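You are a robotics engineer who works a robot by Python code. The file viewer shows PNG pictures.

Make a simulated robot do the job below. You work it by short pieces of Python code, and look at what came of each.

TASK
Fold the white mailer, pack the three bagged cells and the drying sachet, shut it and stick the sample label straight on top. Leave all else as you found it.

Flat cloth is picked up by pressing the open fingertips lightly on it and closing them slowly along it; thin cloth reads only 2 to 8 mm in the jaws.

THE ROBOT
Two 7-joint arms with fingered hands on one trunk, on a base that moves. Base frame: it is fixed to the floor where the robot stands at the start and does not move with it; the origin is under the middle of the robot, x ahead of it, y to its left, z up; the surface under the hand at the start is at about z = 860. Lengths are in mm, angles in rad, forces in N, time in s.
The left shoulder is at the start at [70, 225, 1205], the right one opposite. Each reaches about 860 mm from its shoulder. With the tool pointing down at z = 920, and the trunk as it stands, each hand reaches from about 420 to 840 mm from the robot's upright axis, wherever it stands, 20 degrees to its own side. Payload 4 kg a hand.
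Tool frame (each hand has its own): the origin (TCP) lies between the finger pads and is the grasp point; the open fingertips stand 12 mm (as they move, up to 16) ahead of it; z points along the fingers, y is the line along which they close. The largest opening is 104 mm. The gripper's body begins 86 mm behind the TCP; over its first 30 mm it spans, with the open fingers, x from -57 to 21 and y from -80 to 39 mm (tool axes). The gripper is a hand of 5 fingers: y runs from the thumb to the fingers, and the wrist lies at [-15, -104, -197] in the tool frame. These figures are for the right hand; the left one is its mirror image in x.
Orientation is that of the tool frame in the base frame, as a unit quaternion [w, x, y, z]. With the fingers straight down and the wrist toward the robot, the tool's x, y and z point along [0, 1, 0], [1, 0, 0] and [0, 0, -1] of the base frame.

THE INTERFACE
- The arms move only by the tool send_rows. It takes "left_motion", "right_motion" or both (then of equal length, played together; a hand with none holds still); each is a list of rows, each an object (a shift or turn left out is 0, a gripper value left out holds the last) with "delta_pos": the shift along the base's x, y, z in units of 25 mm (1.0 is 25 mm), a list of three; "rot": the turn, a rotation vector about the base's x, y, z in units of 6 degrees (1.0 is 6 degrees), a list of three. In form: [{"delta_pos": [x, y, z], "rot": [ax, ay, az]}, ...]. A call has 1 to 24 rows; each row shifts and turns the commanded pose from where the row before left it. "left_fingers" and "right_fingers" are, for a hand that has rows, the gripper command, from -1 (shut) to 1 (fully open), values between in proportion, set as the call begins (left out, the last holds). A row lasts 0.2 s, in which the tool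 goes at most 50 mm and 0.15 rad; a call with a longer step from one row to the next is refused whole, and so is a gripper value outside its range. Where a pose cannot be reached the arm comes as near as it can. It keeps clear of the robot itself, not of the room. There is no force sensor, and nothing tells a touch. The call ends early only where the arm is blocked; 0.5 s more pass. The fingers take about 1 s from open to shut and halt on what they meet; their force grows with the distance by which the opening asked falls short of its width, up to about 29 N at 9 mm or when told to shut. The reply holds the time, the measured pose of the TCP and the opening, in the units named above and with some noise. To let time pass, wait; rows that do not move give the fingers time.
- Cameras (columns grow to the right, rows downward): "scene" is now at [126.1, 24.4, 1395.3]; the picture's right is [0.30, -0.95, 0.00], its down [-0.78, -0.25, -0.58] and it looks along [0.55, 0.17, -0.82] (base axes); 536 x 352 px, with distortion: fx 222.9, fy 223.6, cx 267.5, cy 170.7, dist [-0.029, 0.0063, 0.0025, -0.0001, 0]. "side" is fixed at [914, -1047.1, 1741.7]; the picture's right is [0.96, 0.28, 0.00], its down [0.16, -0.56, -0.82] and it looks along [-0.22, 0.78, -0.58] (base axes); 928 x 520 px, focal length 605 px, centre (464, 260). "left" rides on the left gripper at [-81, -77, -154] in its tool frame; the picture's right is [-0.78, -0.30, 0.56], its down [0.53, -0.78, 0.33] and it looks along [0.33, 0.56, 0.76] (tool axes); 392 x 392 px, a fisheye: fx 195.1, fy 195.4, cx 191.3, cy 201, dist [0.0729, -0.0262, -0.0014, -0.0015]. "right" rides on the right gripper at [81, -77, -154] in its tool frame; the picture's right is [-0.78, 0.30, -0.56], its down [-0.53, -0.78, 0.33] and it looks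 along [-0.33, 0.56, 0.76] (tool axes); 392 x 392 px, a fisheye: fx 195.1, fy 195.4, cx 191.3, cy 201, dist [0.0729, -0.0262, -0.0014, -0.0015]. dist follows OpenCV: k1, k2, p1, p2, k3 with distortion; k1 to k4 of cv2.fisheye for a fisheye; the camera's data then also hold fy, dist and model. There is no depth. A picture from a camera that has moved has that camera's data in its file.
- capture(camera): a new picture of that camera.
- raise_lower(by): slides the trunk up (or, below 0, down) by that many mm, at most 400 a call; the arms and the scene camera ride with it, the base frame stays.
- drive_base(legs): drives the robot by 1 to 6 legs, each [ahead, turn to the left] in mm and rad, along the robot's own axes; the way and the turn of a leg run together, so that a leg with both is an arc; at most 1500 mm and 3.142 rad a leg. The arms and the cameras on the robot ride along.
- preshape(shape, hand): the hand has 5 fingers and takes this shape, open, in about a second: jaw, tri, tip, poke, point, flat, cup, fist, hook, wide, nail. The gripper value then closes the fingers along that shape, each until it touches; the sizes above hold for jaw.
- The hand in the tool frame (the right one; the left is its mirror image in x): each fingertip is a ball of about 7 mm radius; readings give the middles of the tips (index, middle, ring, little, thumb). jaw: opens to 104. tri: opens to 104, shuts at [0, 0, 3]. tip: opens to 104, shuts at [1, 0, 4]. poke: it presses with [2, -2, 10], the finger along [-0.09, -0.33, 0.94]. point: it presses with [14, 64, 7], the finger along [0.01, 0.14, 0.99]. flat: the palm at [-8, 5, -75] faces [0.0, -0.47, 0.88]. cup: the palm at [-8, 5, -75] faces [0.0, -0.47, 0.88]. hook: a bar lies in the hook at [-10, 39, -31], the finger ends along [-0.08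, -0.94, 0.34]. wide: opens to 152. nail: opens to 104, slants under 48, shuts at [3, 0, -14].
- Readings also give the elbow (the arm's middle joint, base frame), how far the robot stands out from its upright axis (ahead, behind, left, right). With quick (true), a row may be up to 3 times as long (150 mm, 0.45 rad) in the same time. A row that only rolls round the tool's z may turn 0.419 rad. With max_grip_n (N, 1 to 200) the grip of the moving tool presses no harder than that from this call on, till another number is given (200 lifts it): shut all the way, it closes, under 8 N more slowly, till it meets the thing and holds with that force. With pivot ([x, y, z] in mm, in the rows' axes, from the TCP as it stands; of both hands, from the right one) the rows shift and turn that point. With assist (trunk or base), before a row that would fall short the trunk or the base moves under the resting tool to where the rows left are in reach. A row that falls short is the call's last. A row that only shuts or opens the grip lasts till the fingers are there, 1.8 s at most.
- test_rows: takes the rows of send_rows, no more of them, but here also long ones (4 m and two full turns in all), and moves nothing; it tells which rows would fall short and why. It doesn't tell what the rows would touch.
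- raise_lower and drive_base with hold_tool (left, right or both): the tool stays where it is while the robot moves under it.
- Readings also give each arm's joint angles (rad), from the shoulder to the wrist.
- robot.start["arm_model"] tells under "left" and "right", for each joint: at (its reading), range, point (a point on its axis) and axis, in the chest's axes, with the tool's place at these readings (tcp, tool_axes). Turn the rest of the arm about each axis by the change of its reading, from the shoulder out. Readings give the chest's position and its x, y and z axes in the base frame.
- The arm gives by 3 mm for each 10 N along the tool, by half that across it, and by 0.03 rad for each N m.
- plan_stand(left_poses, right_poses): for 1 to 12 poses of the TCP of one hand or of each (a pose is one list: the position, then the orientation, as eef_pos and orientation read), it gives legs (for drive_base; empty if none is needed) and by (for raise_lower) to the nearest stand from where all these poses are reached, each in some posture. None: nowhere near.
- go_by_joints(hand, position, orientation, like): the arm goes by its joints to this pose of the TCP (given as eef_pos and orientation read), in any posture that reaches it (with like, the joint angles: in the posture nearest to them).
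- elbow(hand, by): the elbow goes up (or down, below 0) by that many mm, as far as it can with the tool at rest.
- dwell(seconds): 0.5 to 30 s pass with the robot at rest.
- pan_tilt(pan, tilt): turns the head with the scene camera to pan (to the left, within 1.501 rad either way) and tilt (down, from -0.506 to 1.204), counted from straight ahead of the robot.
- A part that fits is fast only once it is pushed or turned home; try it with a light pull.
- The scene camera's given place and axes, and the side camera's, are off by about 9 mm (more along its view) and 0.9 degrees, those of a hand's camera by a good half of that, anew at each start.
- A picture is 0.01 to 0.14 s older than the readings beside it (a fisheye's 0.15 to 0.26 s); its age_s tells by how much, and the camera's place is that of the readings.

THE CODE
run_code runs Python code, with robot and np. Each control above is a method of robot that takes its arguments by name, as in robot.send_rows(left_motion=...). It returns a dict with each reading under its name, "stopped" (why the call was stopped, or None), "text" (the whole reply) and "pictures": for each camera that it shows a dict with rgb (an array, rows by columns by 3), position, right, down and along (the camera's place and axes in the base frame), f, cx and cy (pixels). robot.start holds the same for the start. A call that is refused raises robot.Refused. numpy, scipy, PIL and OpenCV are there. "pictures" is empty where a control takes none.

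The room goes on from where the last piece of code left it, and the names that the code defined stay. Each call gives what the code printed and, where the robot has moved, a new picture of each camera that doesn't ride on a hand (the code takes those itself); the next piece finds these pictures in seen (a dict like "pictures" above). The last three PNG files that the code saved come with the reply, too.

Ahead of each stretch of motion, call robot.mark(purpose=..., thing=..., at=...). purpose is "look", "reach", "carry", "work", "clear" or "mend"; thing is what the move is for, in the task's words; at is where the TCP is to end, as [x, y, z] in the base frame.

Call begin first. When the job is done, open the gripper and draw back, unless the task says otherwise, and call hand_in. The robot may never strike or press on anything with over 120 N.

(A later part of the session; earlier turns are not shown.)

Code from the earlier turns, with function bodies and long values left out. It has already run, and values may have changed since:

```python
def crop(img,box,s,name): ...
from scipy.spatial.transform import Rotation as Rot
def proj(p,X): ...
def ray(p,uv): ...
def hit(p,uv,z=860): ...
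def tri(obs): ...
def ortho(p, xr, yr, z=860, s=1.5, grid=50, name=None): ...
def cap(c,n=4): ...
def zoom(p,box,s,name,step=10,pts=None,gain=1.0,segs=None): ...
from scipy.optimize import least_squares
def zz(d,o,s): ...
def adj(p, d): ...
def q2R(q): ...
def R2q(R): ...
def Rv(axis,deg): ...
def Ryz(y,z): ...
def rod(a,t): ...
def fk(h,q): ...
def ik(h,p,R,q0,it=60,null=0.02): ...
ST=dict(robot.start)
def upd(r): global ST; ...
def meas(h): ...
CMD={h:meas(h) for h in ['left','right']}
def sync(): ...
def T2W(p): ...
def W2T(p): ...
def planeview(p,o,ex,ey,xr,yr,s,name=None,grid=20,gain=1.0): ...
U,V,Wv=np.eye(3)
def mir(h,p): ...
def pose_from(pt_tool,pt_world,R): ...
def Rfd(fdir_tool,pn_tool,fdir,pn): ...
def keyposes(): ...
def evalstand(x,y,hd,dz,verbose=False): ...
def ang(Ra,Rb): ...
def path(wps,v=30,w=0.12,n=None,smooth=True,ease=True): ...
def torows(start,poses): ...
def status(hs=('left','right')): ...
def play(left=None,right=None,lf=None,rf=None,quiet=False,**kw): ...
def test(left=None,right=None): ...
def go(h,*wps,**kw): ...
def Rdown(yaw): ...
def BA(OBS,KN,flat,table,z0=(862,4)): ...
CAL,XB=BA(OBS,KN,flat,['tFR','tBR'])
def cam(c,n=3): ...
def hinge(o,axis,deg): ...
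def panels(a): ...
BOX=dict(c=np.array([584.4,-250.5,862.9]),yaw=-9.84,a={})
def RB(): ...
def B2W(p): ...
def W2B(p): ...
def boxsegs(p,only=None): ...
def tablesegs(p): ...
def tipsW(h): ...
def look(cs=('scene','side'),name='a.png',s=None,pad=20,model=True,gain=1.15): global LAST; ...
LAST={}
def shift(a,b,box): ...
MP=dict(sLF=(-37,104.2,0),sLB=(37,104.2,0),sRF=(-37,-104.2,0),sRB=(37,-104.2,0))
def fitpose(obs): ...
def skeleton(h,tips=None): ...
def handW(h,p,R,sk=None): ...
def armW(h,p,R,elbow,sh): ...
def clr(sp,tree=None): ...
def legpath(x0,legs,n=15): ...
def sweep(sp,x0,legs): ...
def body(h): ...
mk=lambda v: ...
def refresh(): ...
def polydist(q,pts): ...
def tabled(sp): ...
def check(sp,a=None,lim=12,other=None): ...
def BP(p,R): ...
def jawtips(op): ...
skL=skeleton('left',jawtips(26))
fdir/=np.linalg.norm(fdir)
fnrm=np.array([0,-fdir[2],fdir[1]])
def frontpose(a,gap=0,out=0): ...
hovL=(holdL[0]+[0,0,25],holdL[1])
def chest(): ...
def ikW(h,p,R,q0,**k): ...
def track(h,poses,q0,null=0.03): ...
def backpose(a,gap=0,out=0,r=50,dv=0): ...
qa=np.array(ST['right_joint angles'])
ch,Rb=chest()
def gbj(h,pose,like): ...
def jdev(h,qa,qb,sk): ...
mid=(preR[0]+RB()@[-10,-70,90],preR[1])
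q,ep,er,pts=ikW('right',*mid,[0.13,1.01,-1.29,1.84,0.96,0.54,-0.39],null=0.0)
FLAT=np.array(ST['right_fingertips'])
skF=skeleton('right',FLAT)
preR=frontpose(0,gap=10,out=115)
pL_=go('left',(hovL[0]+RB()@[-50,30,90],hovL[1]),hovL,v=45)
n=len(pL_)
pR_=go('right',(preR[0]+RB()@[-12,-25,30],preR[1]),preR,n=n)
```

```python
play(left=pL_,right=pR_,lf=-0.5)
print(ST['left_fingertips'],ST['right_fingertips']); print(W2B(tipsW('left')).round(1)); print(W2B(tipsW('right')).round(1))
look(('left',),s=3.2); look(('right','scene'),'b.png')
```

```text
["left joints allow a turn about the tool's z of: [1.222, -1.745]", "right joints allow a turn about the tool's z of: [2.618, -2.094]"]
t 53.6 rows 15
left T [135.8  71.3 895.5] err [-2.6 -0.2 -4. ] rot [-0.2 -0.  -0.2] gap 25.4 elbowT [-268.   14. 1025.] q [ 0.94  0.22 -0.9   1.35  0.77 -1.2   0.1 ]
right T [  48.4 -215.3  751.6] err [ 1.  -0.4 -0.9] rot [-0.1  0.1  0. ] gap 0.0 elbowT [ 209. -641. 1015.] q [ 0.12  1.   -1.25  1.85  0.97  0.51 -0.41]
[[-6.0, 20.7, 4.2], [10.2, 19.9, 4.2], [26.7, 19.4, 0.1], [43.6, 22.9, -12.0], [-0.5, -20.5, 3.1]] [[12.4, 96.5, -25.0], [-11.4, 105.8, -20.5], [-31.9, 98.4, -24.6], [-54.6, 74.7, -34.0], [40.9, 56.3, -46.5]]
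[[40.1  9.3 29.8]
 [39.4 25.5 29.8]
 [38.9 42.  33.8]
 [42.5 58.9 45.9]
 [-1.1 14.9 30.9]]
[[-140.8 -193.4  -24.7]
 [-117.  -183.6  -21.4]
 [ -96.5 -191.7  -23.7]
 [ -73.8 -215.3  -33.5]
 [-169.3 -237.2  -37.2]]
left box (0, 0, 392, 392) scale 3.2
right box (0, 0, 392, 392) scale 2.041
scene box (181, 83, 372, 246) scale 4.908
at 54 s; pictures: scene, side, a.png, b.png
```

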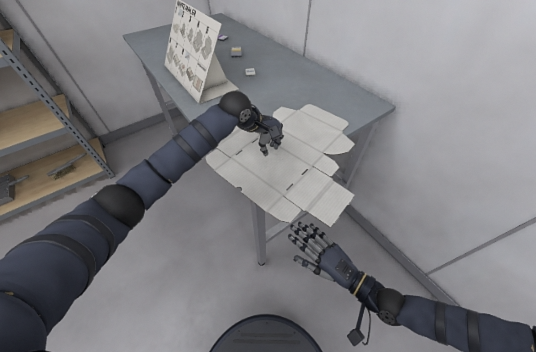

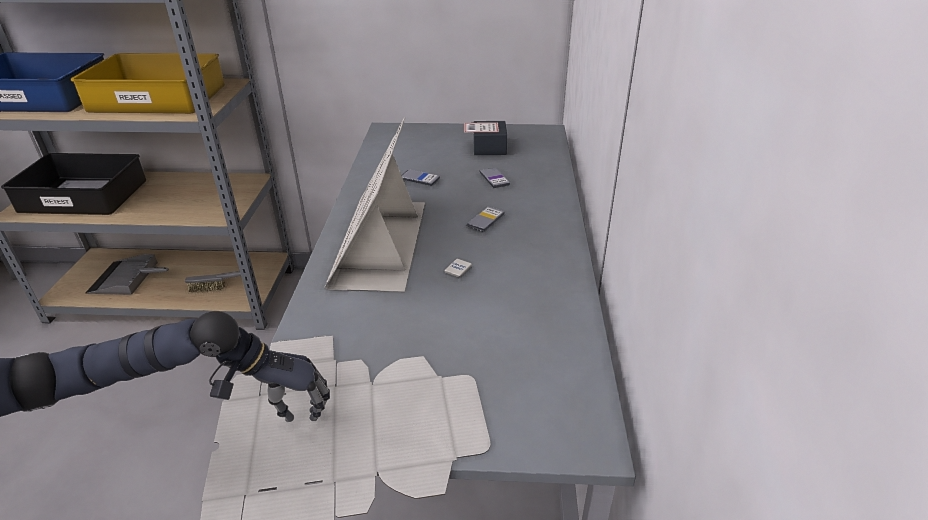

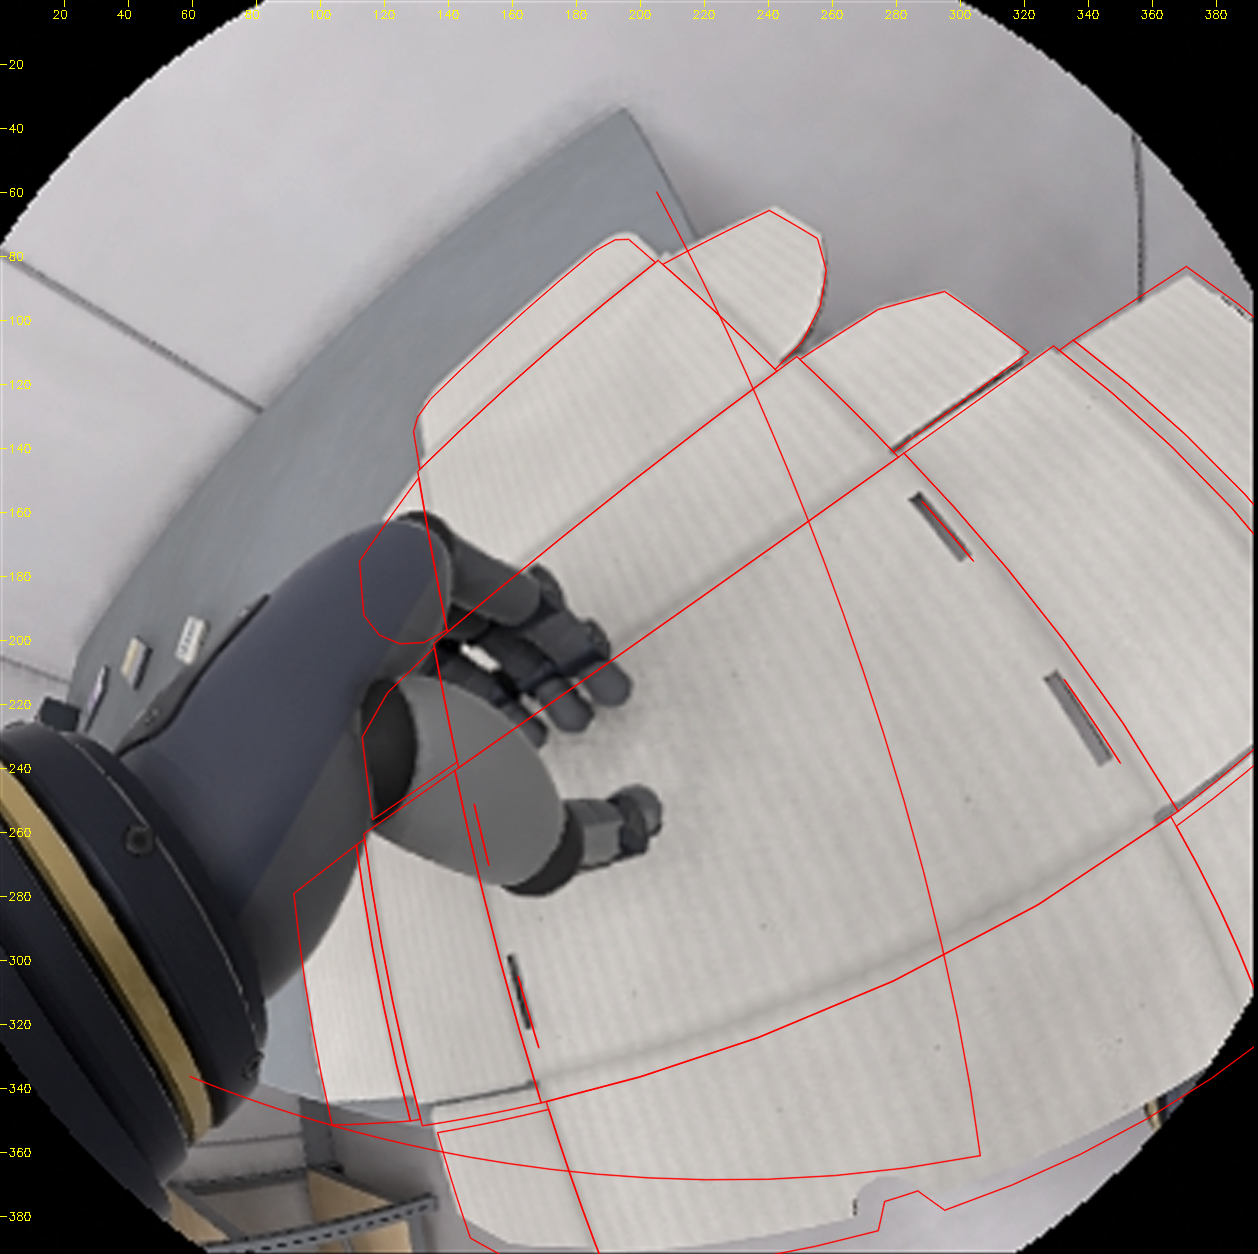

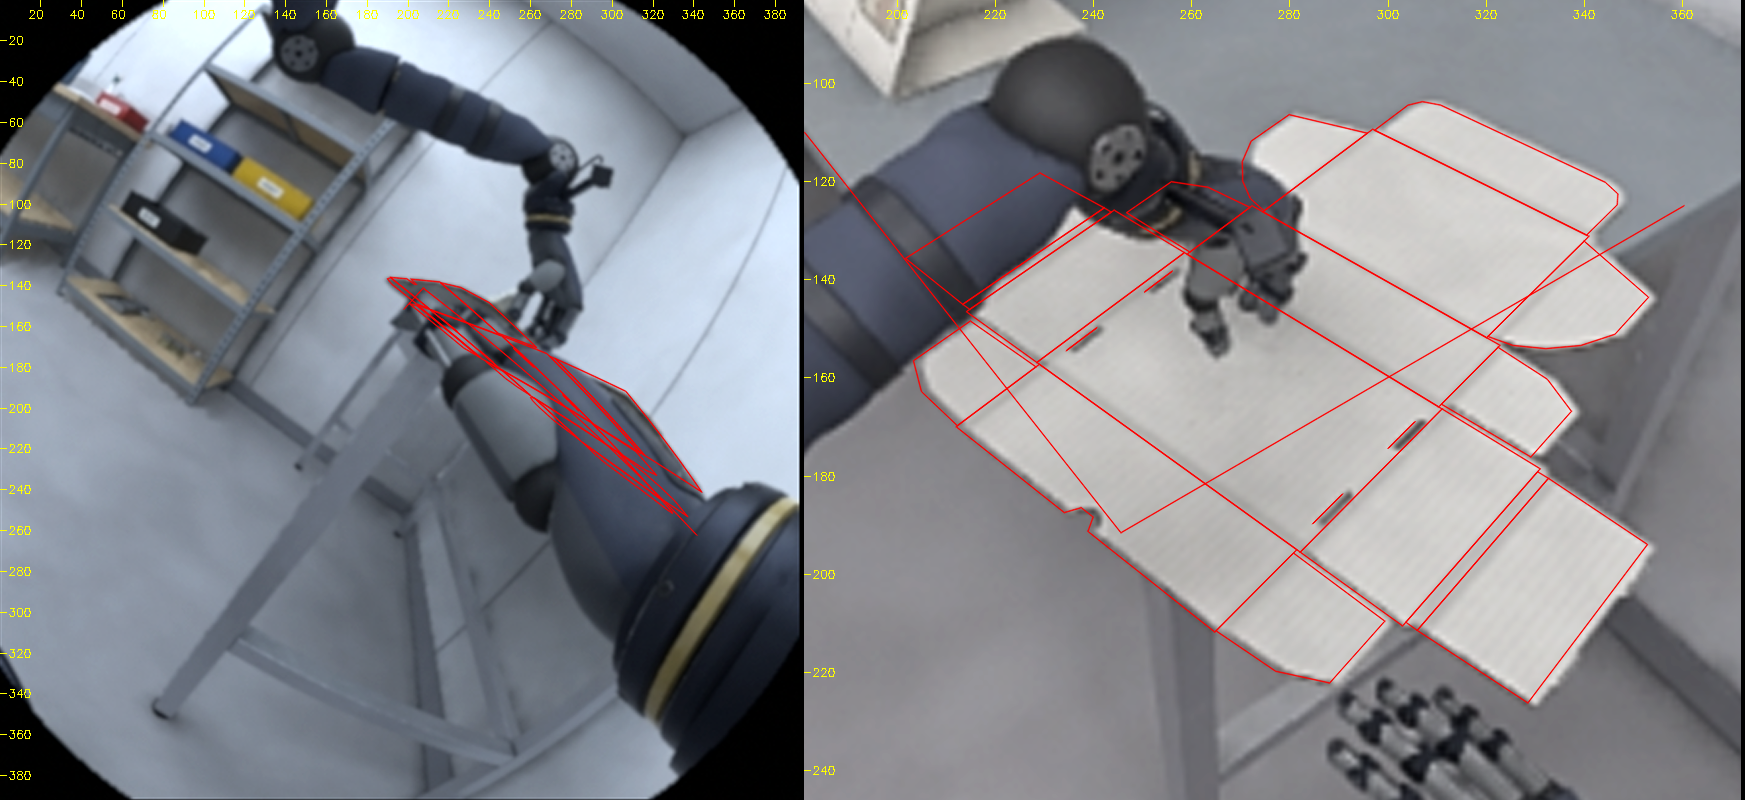

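```python
raw=cap('left',3); tl=tipsW('left')
f=zz(dict(sRB=(941,527),sRF=(1078,718),sLF=(520,991),BR=(893,451),FR=(1157,819),FL=(537,1085),eBR1=(946,290),dR1=(775,206),dR0=(822,234),tBR=(624,108),th=(638,808),i=(608,685),m=(569,710)),(0,0),3.2)
Xk={k:B2W([*v,1.4]) for k,v in dict(sRB=(37,-104.2),sRF=(-37,-104.2),sLF=(-37,104.2),BR=(72.3,-108.6),FR=(-72.5,-108.8),FL=(-72.3,108.6),eBR1=(123.3,-173.7),dR1=(250,-161.2),dR0=(202.5,-161.3)).items()}
Xk.update(tBR=XB['tBR'],th=tl[4],i=tl[0],m=tl[1])
def res(x):
    q=adj(raw,x[:6]); r=list(x[:3]/5)+list(x[3:6]/0.008)+list(x[6:9]/[1.5,1.5,0.7])
    for k in f: r+=list((proj(q,Xk[k]+(x[6:9] if k not in('th','i','m','tBR') else 0))-f[k])/(1.2 if k in ('th','i','m','tBR') else 0.5))
    return np.array(r)
s=least_squares(res,np.zeros(9)); print(s.x,np.round(s.fun[9:],1)); CAL['left']=s.x[:6]
CMD['left']=(meas('left')[0],CMD['left'][1])
skL=skeleton('left')
for a in (0,60,120): print(a,check(handW('right',*frontpose(a),skF),dict(front=a)))
```

```text
[ 1.912  2.294 -2.377 -0.007 -0.002 -0.008  2.058 -1.112 -0.158] [-0.4 -0.1  0.2 -0.1  0.1  0.7 -0.2  0.3  0.3  0.2 -0.2 -0.4  0.1  0.1 -0.1 -0.3 -0.1  0.3 -0.7 -0.1 -0.8 -0.5  0.8 -0.4  1.3  0. ]
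0 ['front:mid 2.0', 'eFR:ring 2.8', 'oR:lit 9.4']
60 ['front:mid 2.0', 'eFR:ring 2.8', 'oR:lit 9.4']
120 ['front:mid 2.0', 'eFR:ring 2.8', 'oR:lit 9.4']
at 54 s; pictures: none, as the robot has not moved
```

```python
BOX['c'][:2]+=[1.5,-0.8]
def holdpose(h,uv,yaw,press=4.5,tilt=0):
    t=np.array(ST[h+'_fingertips']); R=Rv(Wv,BOX['yaw']+yaw+1e-9)@Ryz(U,-Wv)
    f=t[np.argmax(t[:2,2])]; th=t[4]; a=np.degrees(np.arctan2(f[2]-th[2],f[1]-th[1])); R=R@Rv(U,-a+tilt+1e-9)
    low=(t@R.T)[:,2].min(); p=B2W([uv[0],uv[1],0]); p[2]=863+7-low-press; return p,R
holdL=holdpose('left',(20,15),0); print((np.array(ST['left_fingertips'])@holdL[1].T).round(1))
robot.mark(purpose='reach',thing='white mailer front wall',at=[float(x) for x in frontpose(0)[0].round()])
play(left=go('left',(holdL[0]+[0,0,7],holdL[1]),holdL,n=6),right=go('right',frontpose(0,gap=7,out=10),frontpose(0,gap=3),n=6))
print(W2B(tipsW('left')).round(1)); print(W2B(tipsW('right')).round(1))
robot.mark(purpose='work',thing='white mailer front wall',at=[float(x) for x in frontpose(108)[0].round()])
pth=path([CMD['right']]+[frontpose(a) for a in np.linspace(0,108,28)],v=25,w=0.115)
play(right=pth); print(W2B(tipsW('right')).round(1))
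BOX['a']['front']=106
look(('left',),s=3); look(('scene','side'),'b.png')
```

```text
[[ 21.4   3.4  -3.6]
 [ 13.8  17.8  -3.7]
 [  6.2  32.4   0.4]
 [  1.8  49.1  12.6]
 [-18.3  -9.2  -3.6]]
["left joints allow a turn about the tool's z of: [1.222, -1.745]", "right joints allow a turn about the tool's z of: [0.698, -2.094]"]
t 55.3 rows 6
left T [138.9  70.5 875.8] err [1.2 0.5 6.6] rot [-0.2  0.2 -0.3] gap 25.6 elbowT [-271.    5. 1013.] q [ 0.9   0.22 -0.9   1.33  0.74 -1.13  0.08]
right T [  23.9 -103.9  760.1] err [ 0.3 -0.1  0.6] rot [-0.1  0.  -0.1] gap 0.0 elbowT [ 172. -581.  950.] q [ 0.18  0.71 -1.1   1.76  1.08  0.22 -0.54]
[[42.   9.1 10.6]
 [41.3 25.3 10.5]
 [40.8 41.9 14.6]
 [44.1 58.8 26.7]
 [ 0.9 14.9 10.7]]
[[-141.3  -77.9  -16.2]
 [-117.5  -68.1  -13. ]
 [ -97.   -76.3  -15.2]
 [ -75.5  -99.7  -27.7]
 [-169.9 -121.6  -28.8]]
["right joints allow a turn about the tool's z of: [1.047, -6.283]"]
t 59.4 rows 18
right T [   6.9 -107.4  948.1] err [0.6 0.3 0.5] rot [-0.3  0.3  0.2] gap 0.0 elbowT [ 255. -549. 1032.] q [ 0.65  0.92 -1.52  1.99  1.23  0.45  1.44]
[[ -62.1  -76.8   70. ]
 [ -60.1  -68.    47.7]
 [ -74.7  -76.    29. ]
 [ -93.2 -100.    11.1]
 [ -64.7 -121.1  102.6]]
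left box (0, 0, 392, 392) scale 3
scene box (182, 83, 373, 246) scale 4.908
side box (218, 315, 510, 520) scale 3.425
at 59 s; pictures: scene, side, a.png, b.png
```

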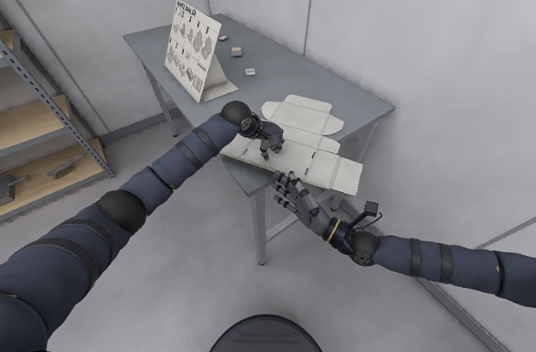

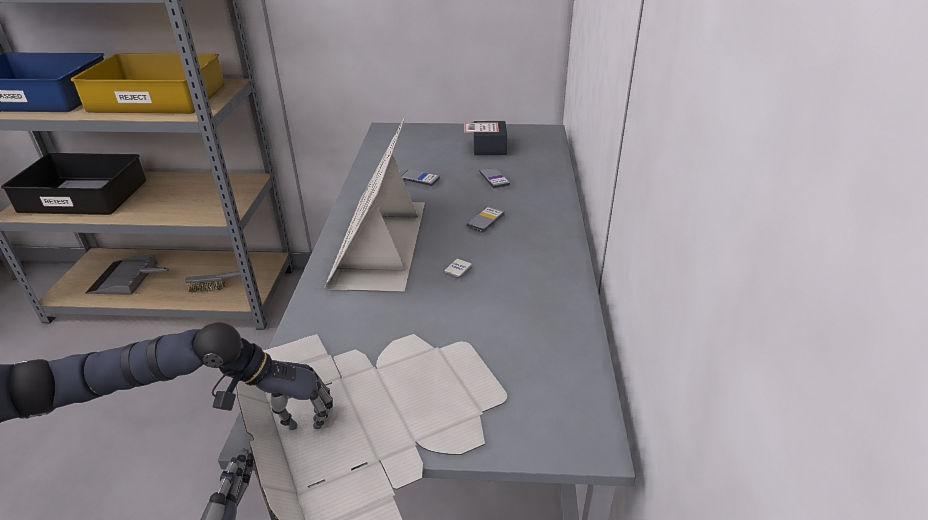

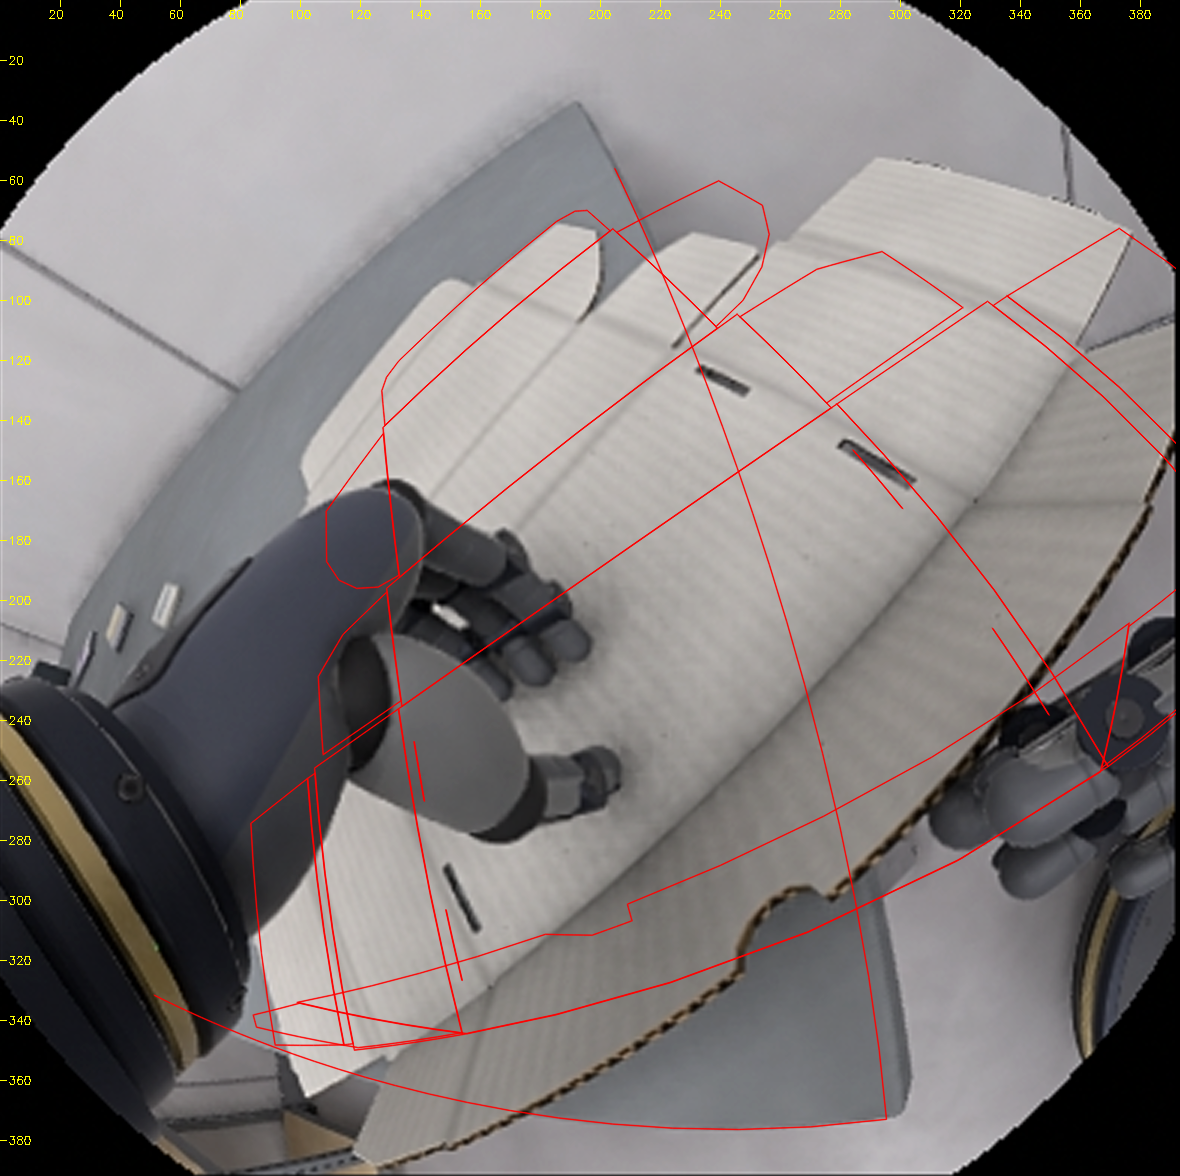

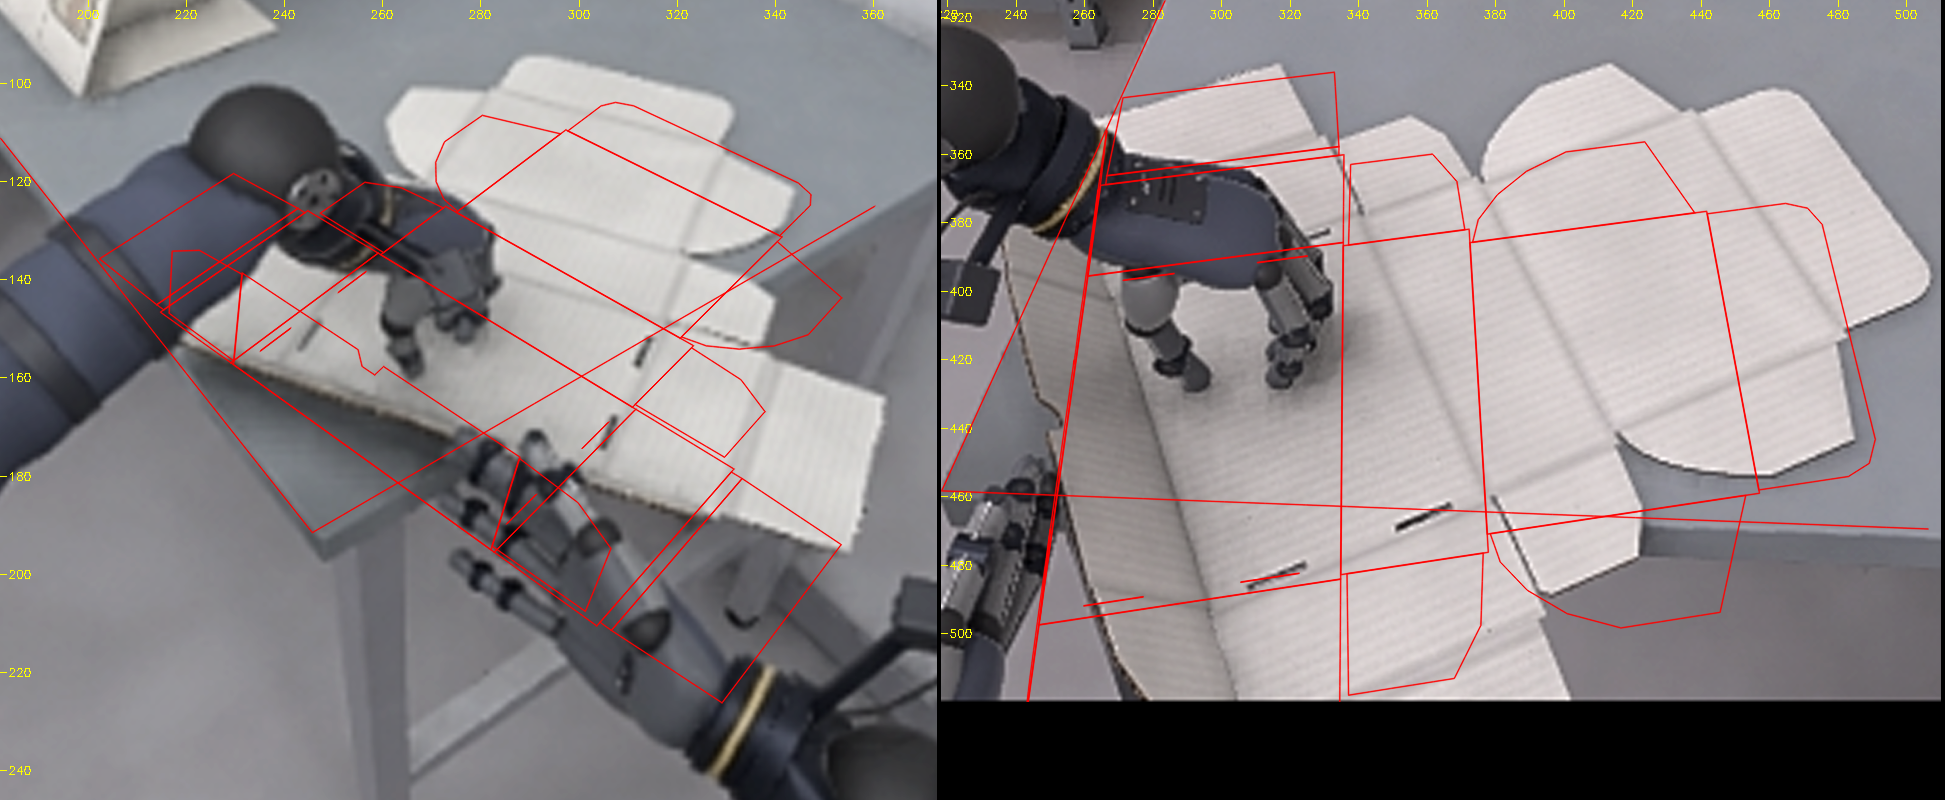

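```python
refresh(); status(); print(ST['left_fingertips'],ST['chest position'],ST['robot x, y, heading']); print(tipsW('left').round(1))
ch,Rb=chest()
for h in ('left','right'):
    p_,R_,_,_=fk(h,np.array(ST[h+'_joint angles'])); print(h,(Rb@p_+ch-meas(h)[0]).round(1))
MP.update(BR=(72.3,-108.6,0),FR=(-72.5,-108.8,0),FL=(-72.3,108.6,0),iRF=(-64.7,-257.3,0),iRB=(64.7,-257.3,0),eBR1=(123.3,-173.7,0),dR1=(250,-161.2,0),dL1=(250,161,0),iLB=(64.5,257.5,0),BL=(72.3,108.6,0))
oL=(LAST['left'],zz(dict(sRB=(722,381),sRF=(877,463),sLF=(462,899),BR=(673,346),iRF=(1134,232),iRB=(879,158),eBR1=(694,233)),(0,0),3))
oS=(LAST['side'],zz(dict(sRF=(1277-941,576),sRB=(1423-941,517),BR=(1493-941,497),dL1=(1609-941,64),dR1=(1855-941,440),iLB=(1279-941,66)),(218,315),3.425))
def fit6(obs,x0=None):
    def res(x):
        R=Rv(Wv,x[3]+1e-9)@Rot.from_rotvec([x[4],x[5],0]).as_matrix(); r=[]
        for q,f in obs:
            for k,uv in f.items(): r+=list(proj(q,x[:3]+R@(np.array(MP[k],float)+[0,0,1.5]))-uv)
        return np.array(r)
    s=least_squares(res,[*BOX['c'],BOX['yaw'],0,0]); print('rms',np.sqrt(np.mean(s.fun**2)).round(2),'T',W2T(s.x[:3]).round(1),'yawT',round(s.x[3]-12.57,1),'tilt',np.degrees(s.x[4:]).round(1)); return s.x
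fit6([oL]); fit6([oS]); x=fit6([oL,oS]); BOX['c'][:2]=x[:2]; BOX['yaw']=x[3]
def fitang(name,pts,obs):
    def res(a):
        P_=panels({**BOX['a'],name:a[0]}); return np.concatenate([proj(q,B2W(P_[pn][i]))-uv for (pn,i),(q,uv) in zip(pts,obs)])
    s=least_squares(res,[BOX['a'].get(name,0.)+0.01]); print(name,s.x.round(1),s.fun.round(1)); BOX['a'][name]=float(s.x[0])
fitang('front',[('front',1),('front',2),('front',5)],[(LAST['left'],(1150/3,505/3)),(LAST['left'],(835/3,898/3)),(LAST['left'],(738/3,975/3))])
print(W2B(tipsW('left')).round(1)); print(W2B(tipsW('right')).round(1))
look(('left','side'))
```

```text
left T [139.3  70.3 876.1] err [1.7 0.3 6.9] rot [-0.2  0.2 -0.3] gap 25.6 elbowT [-271.    5. 1013.] q [ 0.9   0.21 -0.9   1.33  0.74 -1.13  0.08]
right T [   6.9 -107.4  948.1] err [0.6 0.3 0.5] rot [-0.3  0.3  0.2] gap 0.0 elbowT [ 255. -549. 1032.] q [ 0.65  0.92 -1.52  1.99  1.23  0.45  1.44]
[[-6.0, 20.7, 4.2], [10.2, 19.9, 4.2], [26.7, 19.4, 0.1], [43.6, 22.9, -12.0], [1.1, -21.9, 3.2]] [169.2, -1014.8, 1207.2] [170.9, -1015.3, 1.146]
[[ 457.6 -441.6  872.4]
 [ 450.  -427.2  872.3]
 [ 442.5 -412.5  876.4]
 [ 438.3 -395.8  888.5]
 [ 415.9 -453.1  872.4]]
left [ 2.1 -1.4 -0.1]
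right [ 1.3 -2.4 -0.5]
rms 0.42 T [164.   64.1 862.6] yawT 30.1 tilt [ 0.6 -0.6]
rms 0.19 T [165.1  64.  863. ] yawT 30.0 tilt [-0.2  0.3]
rms 0.5 T [164.5  64.8 861.6] yawT 29.9 tilt [ 0.1 -0.1]
front [47.8] [ 0.1  1.8 -3.7  1.4  2.2 -2.5]
[[ -1.1   5.3  10.9]
 [  3.   21.   10.8]
 [  7.5  36.9  14.9]
 [ 15.6  52.1  27. ]
 [-39.6  24.9  10.9]]
[[-126.3  -45.5   70. ]
 [-121.8  -37.8   47.7]
 [-138.1  -41.1   29. ]
 [-162.8  -58.6   11.1]
 [-141.9  -87.1  102.6]]
left box (0, 0, 392, 392) scale 2.041
side box (214, 314, 526, 520) scale 3.205
at 59 s; pictures: a.png
```

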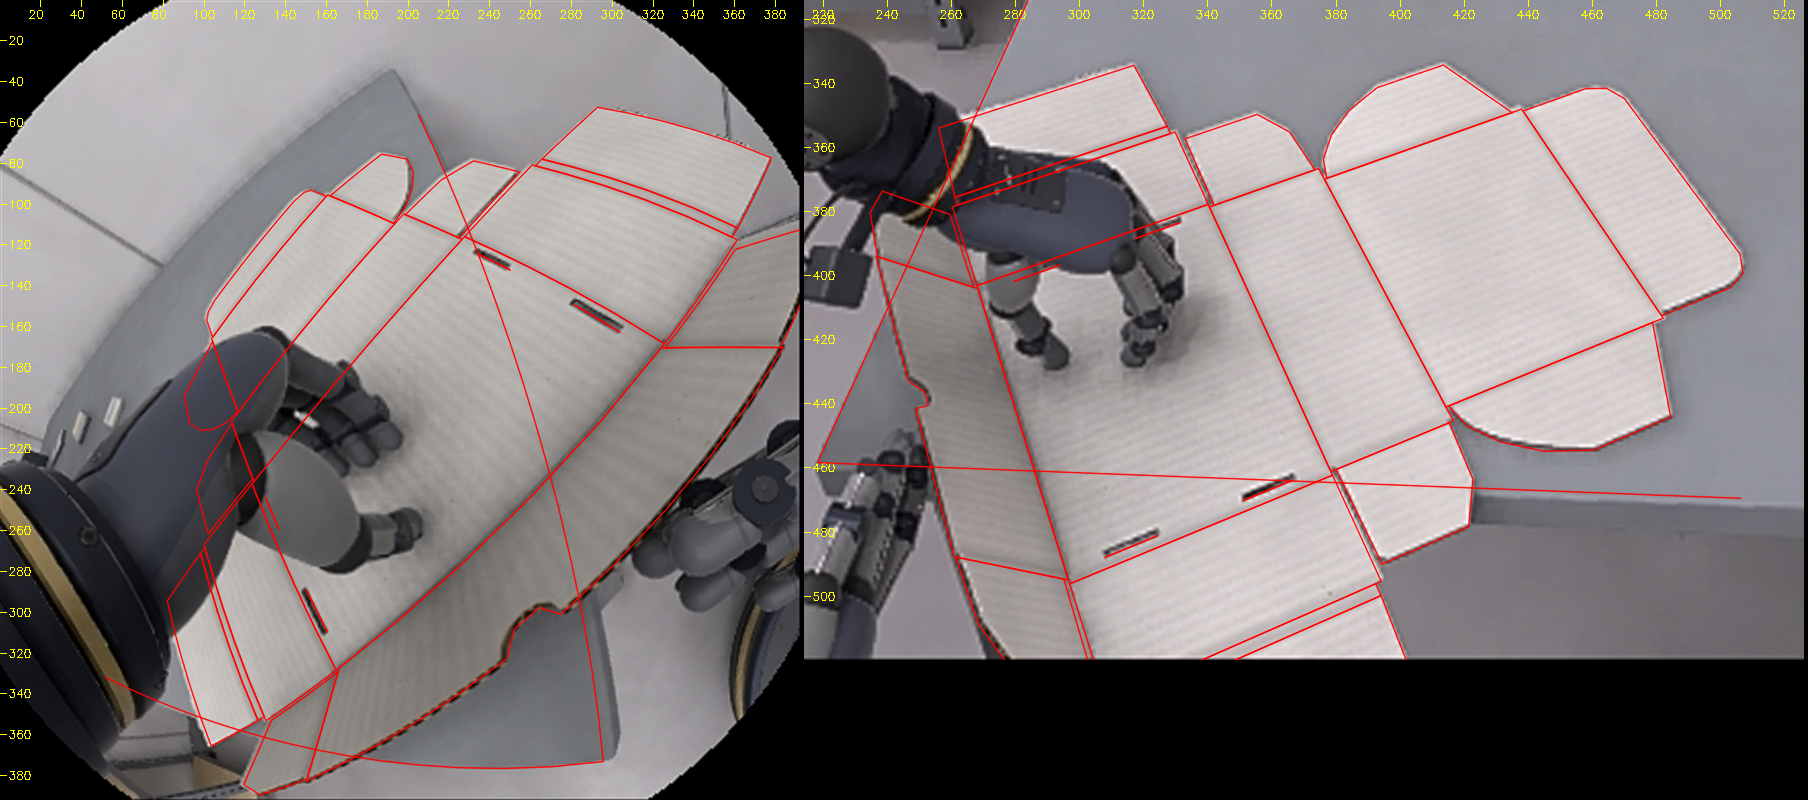

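```python
robot.mark(purpose='mend',thing='white mailer floor panel',at=[float(x) for x in B2W([18,-18,10]).round()])
hl=holdpose('left',(18,-18),0,press=0); pc,Rc=CMD['left']
tg=(hl[0]+[0,0,2],hl[1])
play(left=go('left',(pc+[0,0,7],Rc),(0.5*(pc+tg[0])+[0,0,6],Rv(Wv,-8)@hl[1]),tg,n=6)); print(tipsW('left').round(1))
def frontpose(a,gap=0,out=0,yaw=0):
    R0=Rv(U,8+yaw)@Rfd(fdir,fnrm,V,-Wv); p0=np.array([-71-47,-68-out,-10.5-gap])-R0@FLAT[1]
    M=hinge([-71,0,0],V,a); return BP(M[:3,:3]@p0+M[:3,3],M[:3,:3]@R0)
```

```text
["left joints allow a turn about the tool's z of: [1.222, -1.047]"]
t 61.1 rows 6
left T [189.1  57.5 877.3] err [-0.  -0.6  1.6] rot [-0.2  0.1 -0.1] gap 24.6 elbowT [-220.  -20. 1017.] q [ 0.93  0.03 -0.92  1.2   0.45 -1.19  0.46]
[[ 506.9 -436.9  873.5]
 [ 495.4 -425.5  873.5]
 [ 483.8 -413.7  877.5]
 [ 474.8 -399.   889.7]
 [ 472.5 -461.   874.2]]
at 61 s; pictures: scene, side
```

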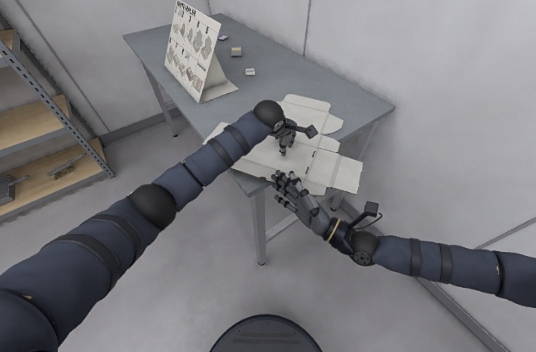

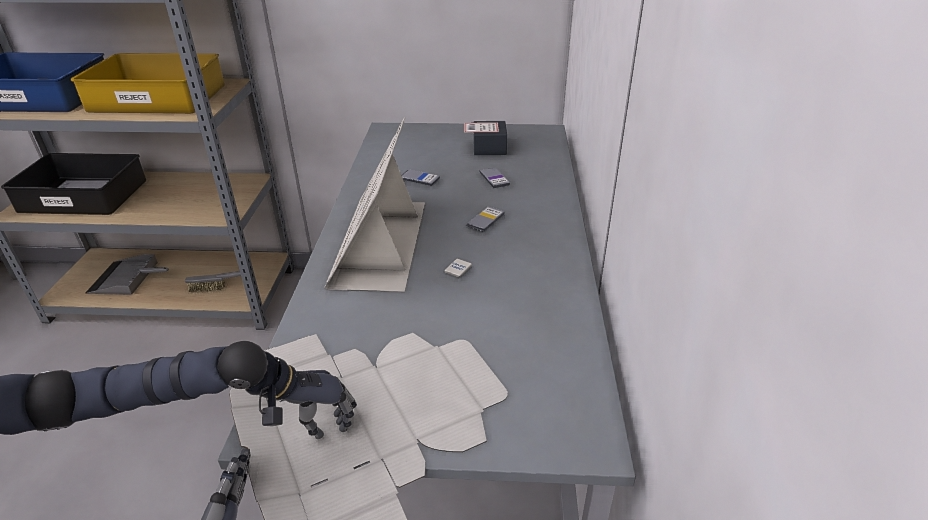

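```python
look(('left',),s=3); look(('scene','side'),'b.png'); look(('right',),'c.png',s=3)
```

```text
left box (0, 0, 392, 392) scale 3
scene box (180, 74, 381, 215) scale 4.975
side box (214, 314, 526, 520) scale 3.205
right box (0, 0, 392, 392) scale 3
at 61 s; pictures: a.png, c.png
```

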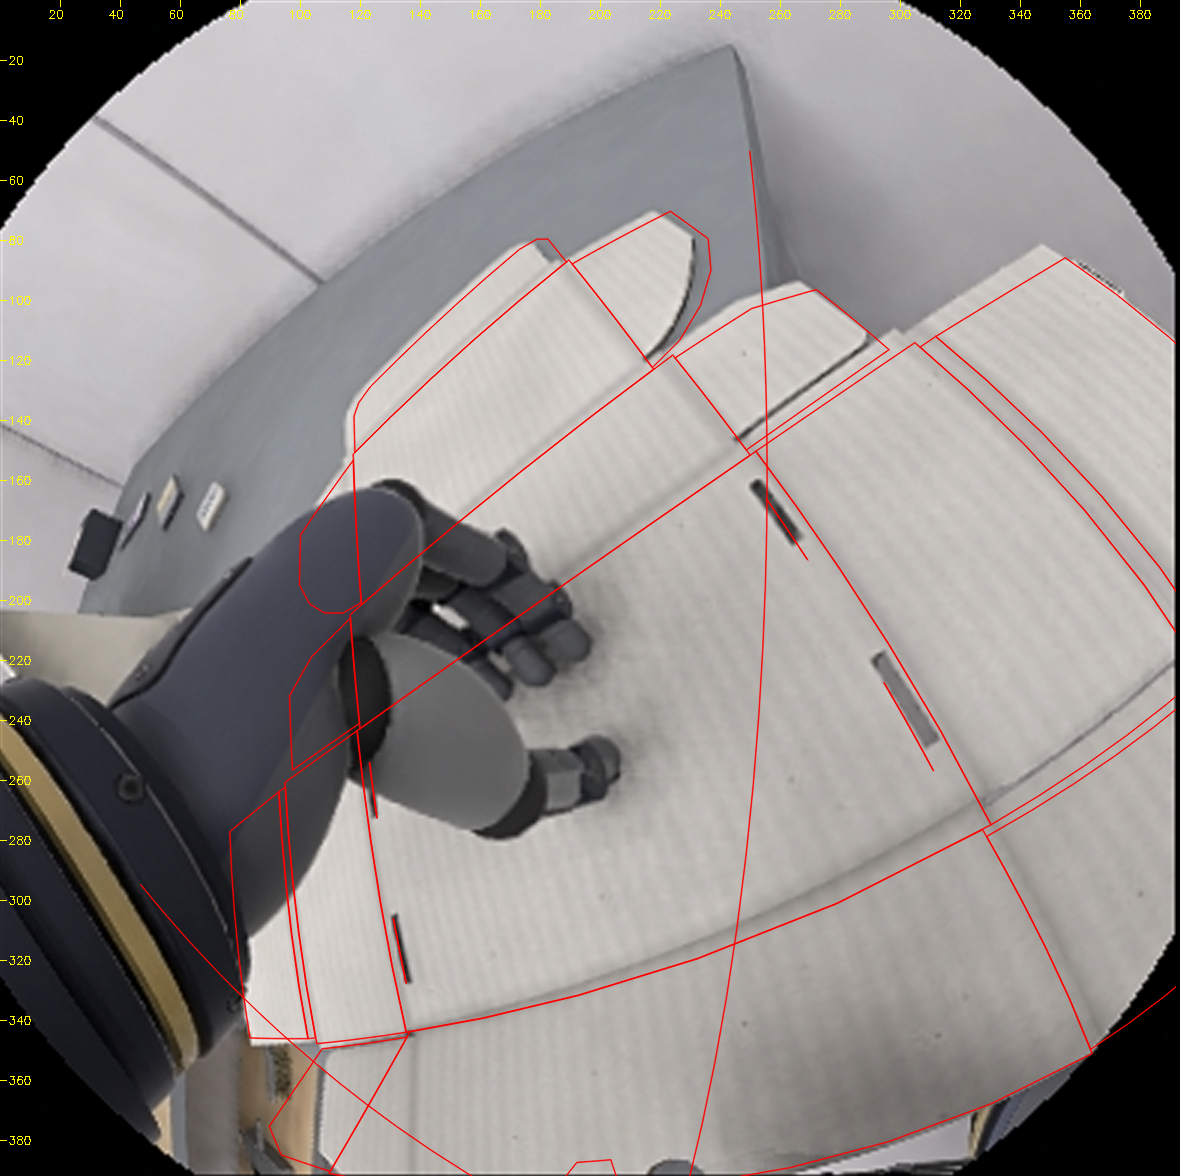

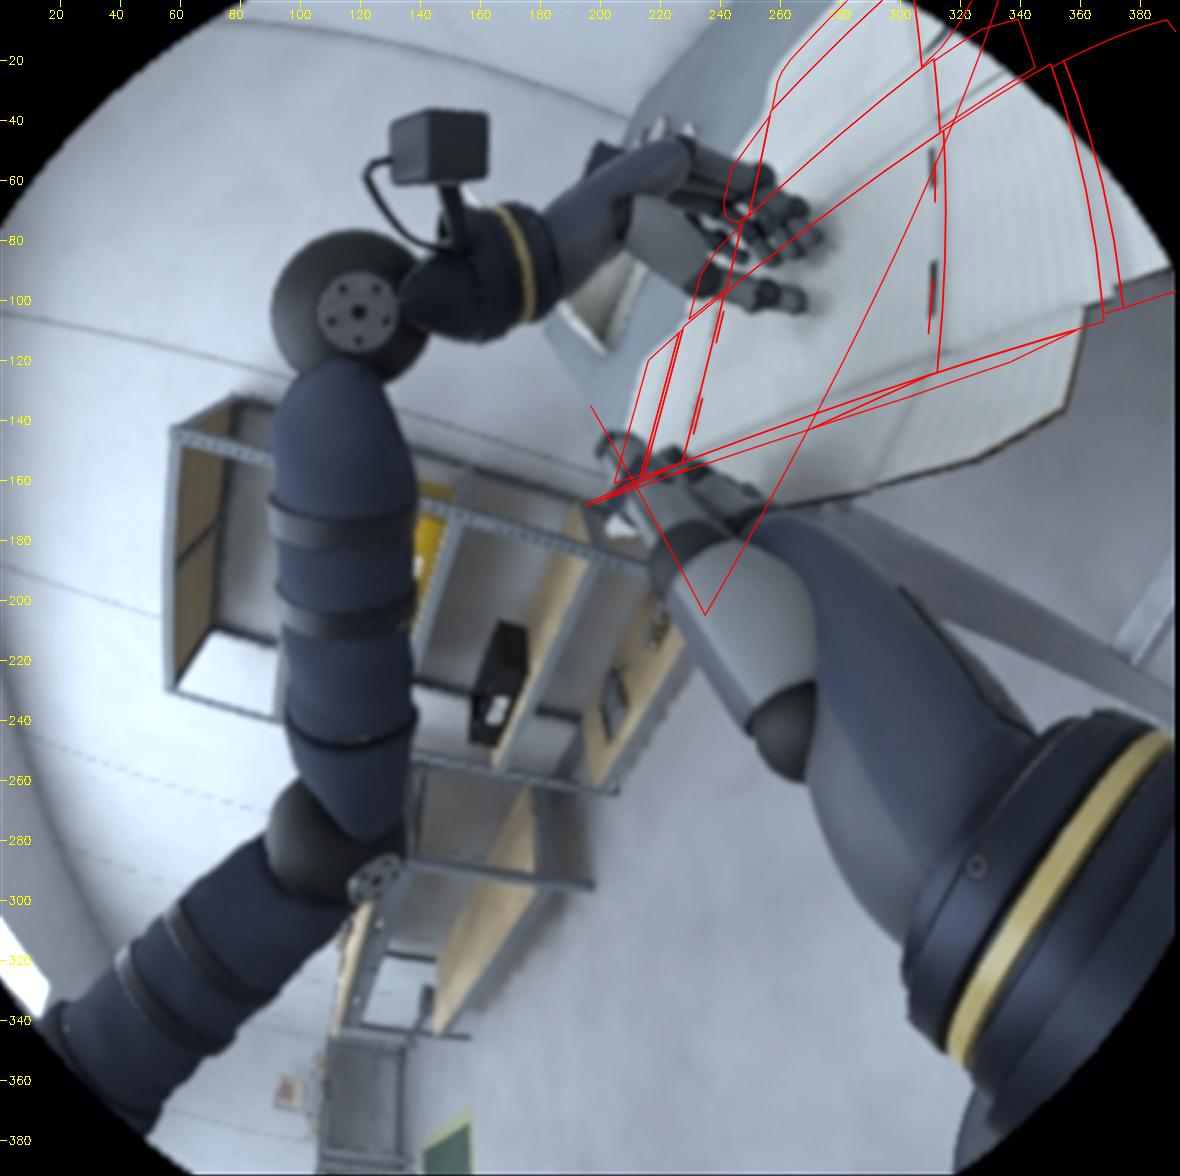

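```python
oL=(LAST['left'],zz(dict(sRB=(776,512),sRF=(904,699),sLF=(401,948),BR=(736,439),iRB=(1042,245),eBR1=(800,281),dR1=(653,212)),(0,0),3))
x=fit6([oL]); BOX['c'][:2]=x[:2]; BOX['yaw']=x[3]
BOX['a']['front']=20
fitang('front',[('eFR',1),('eFR',2),('eFR',3)],[(LAST['right'],(1085/3,308/3)),(LAST['right'],(1065/3,410/3)),(LAST['right'],(978/3,459/3))])
print(W2B(tipsW('right')).round(1))
look(('right','side'),'a.png')
```

```text
rms 0.26 T [168.4  65.3 860.9] yawT 31.7 tilt [ 0.4 -0.4]
front [21.2] [ 0.5  0.1 -0.2 -0.  -0.5  0.4]
[[-128.3  -40.8   69.5]
 [-131.5  -30.1   48.6]
 [-142.1  -35.1   29.4]
 [-166.3  -52.2   10.4]
 [-147.6  -81.2  102.9]]
right box (0, 0, 392, 392) scale 2.041
side box (208, 312, 527, 520) scale 3.135
at 61 s; pictures: a.png
```

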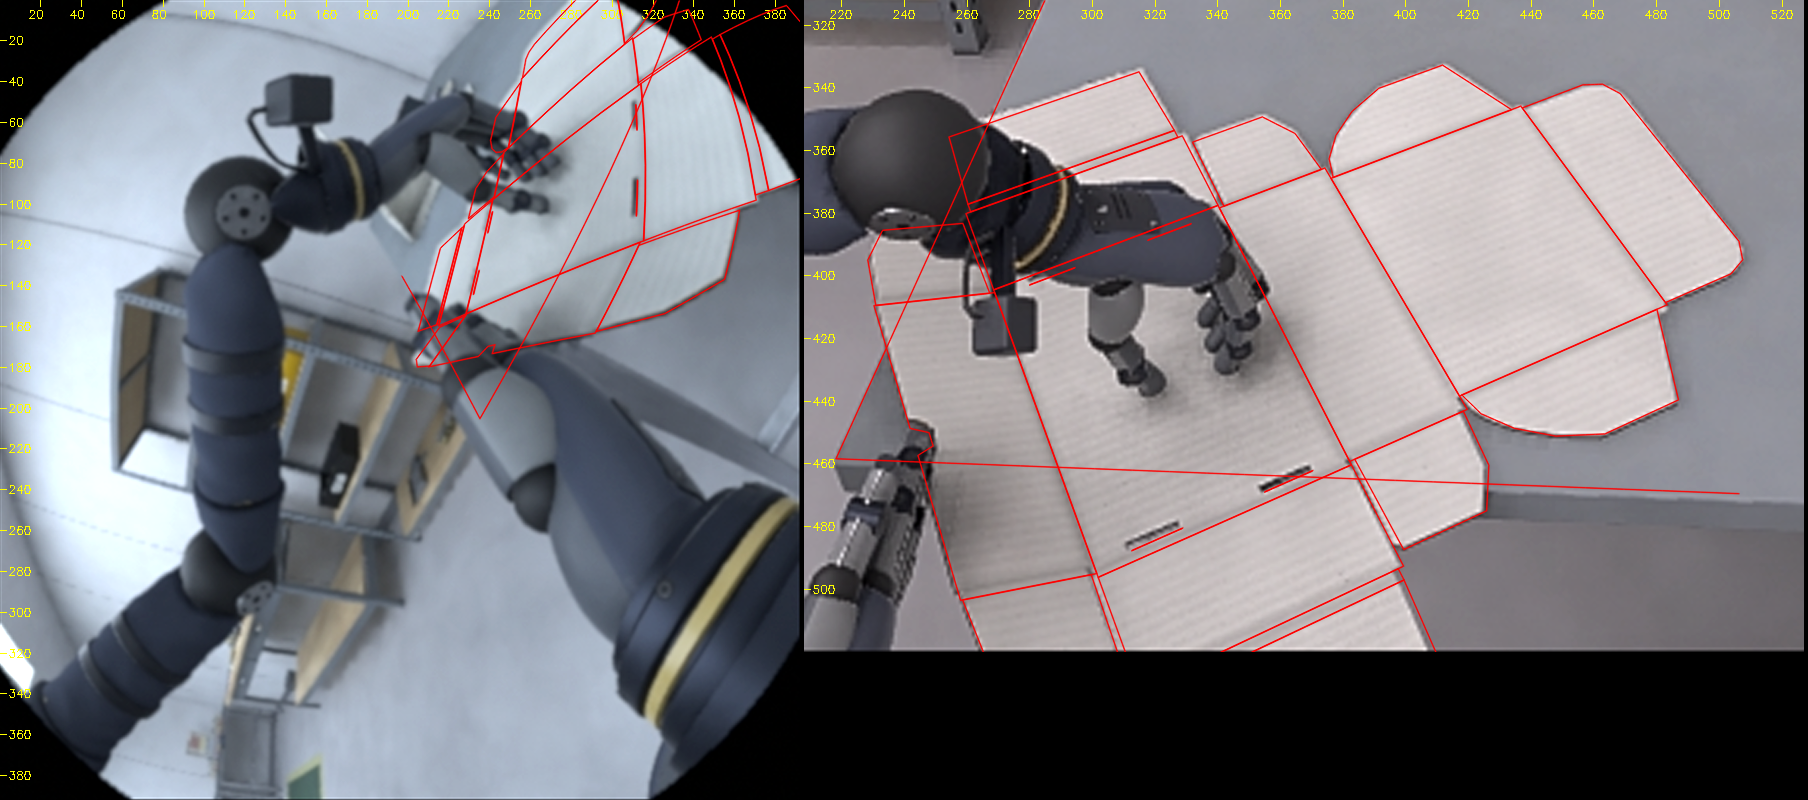

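```python
def touch(h,pose,sk,a,names,nrm,gap=0):
    """shift the pose along nrm (box frame) till the hand just touches the named panels"""
    p,R=pose; P_=panels({**BOX['a'],**a}); b=handW(h,p,R,sk); b[:,:3]=W2B(b[:,:3]); nrm=np.asarray(nrm,float); s=30.
    for _ in range(40):
        d=min((polydist(P_[n],b[:,:3]+nrm*s)-b[:,3]-1.5).min() for n in names); s-=d-gap
        if abs(d-gap)<0.05: break
    return p+RB()@nrm*s,R
def frontpose2(a,gap=0,r=56,v=-40):
    roll=max(100,a+6); R=Rv(V,roll)@Rv(U,20)@Rfd(fdir,fnrm,V,-Wv); Ma=Rv(V,a+1e-9); nrm=Ma@-Wv
    pt=np.array([-71,0,0])+Ma@[-r,v,-9]
    return touch('right',BP(pt-R@FLAT[0],R),skF,dict(front=a),['front','eFR'],nrm,gap)
skL=skeleton('left',jawtips(80)*[1,1,1])
RL_=RB()@Rv(Wv,-60)@Ryz(U,-Wv); holdL=(B2W([22,5,12]),RL_); spL=handW('left',*holdL,skL)
for a in (21,40,60,90,110,125,140):
    ps=frontpose2(a); print(a,W2B(FLAT@ps[1].T+ps[0])[:2].round().tolist(),check(handW('right',*ps,skF),dict(front=a),other=spL),check(spL,dict(front=a)))
print(W2B(meas('right')[0]),W2B(frontpose2(21,gap=5)[0]),np.degrees(ang(meas('right')[1],frontpose2(21)[1])))
```

```text
21 [[-126.0, -40.0, 12.0], [-125.0, -31.0, -12.0]] ['front:idx 0.0', 'eFR:idx 6.2'] ['base:mid -3.1', 'back:ring 0.8', 'TABLE:mid -0.1']
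40 [[-119.0, -40.0, 29.0], [-118.0, -31.0, 5.0]] ['front:idx -0.0', 'eFR:idx 11.0'] ['base:mid -3.1', 'back:ring 0.8', 'TABLE:mid -0.1']
60 [[-106.0, -40.0, 44.0], [-105.0, -31.0, 20.0]] ['front:idx 0.0'] ['base:mid -3.1', 'back:ring 0.8', 'TABLE:mid -0.1']
90 [[-81.0, -40.0, 56.0], [-80.0, -31.0, 32.0]] ['base:ring 11.5', 'front:mid 0.0', 'TABLE:ring 11.9'] ['base:mid -3.1', 'back:ring 0.8', 'TABLE:mid -0.1']
110 [[-62.0, -40.0, 56.0], [-68.0, -31.0, 33.0]] ['base:ring 10.2', 'front:mid -0.0'] ['base:mid -3.1', 'back:ring 0.8', 'TABLE:mid -0.1']
125 [[-48.0, -40.0, 52.0], [-60.0, -31.0, 31.0]] ['base:ring 10.2', 'front:mid 0.0'] ['base:mid -3.1', 'back:ring 0.8', 'TABLE:mid -0.1']
140 [[-35.0, -40.0, 45.0], [-52.0, -31.0, 27.0]] ['base:ring 10.2', 'front:mid -0.0'] ['base:mid -3.1', 'front:thumb 6.4', 'back:ring 0.8', 'TABLE:mid -0.1']
[-227.508  -62.219   86.6  ] [-228.943  -72.819   -3.961] 11.217287937264015
at 61 s; pictures: none, as the robot has not moved
```

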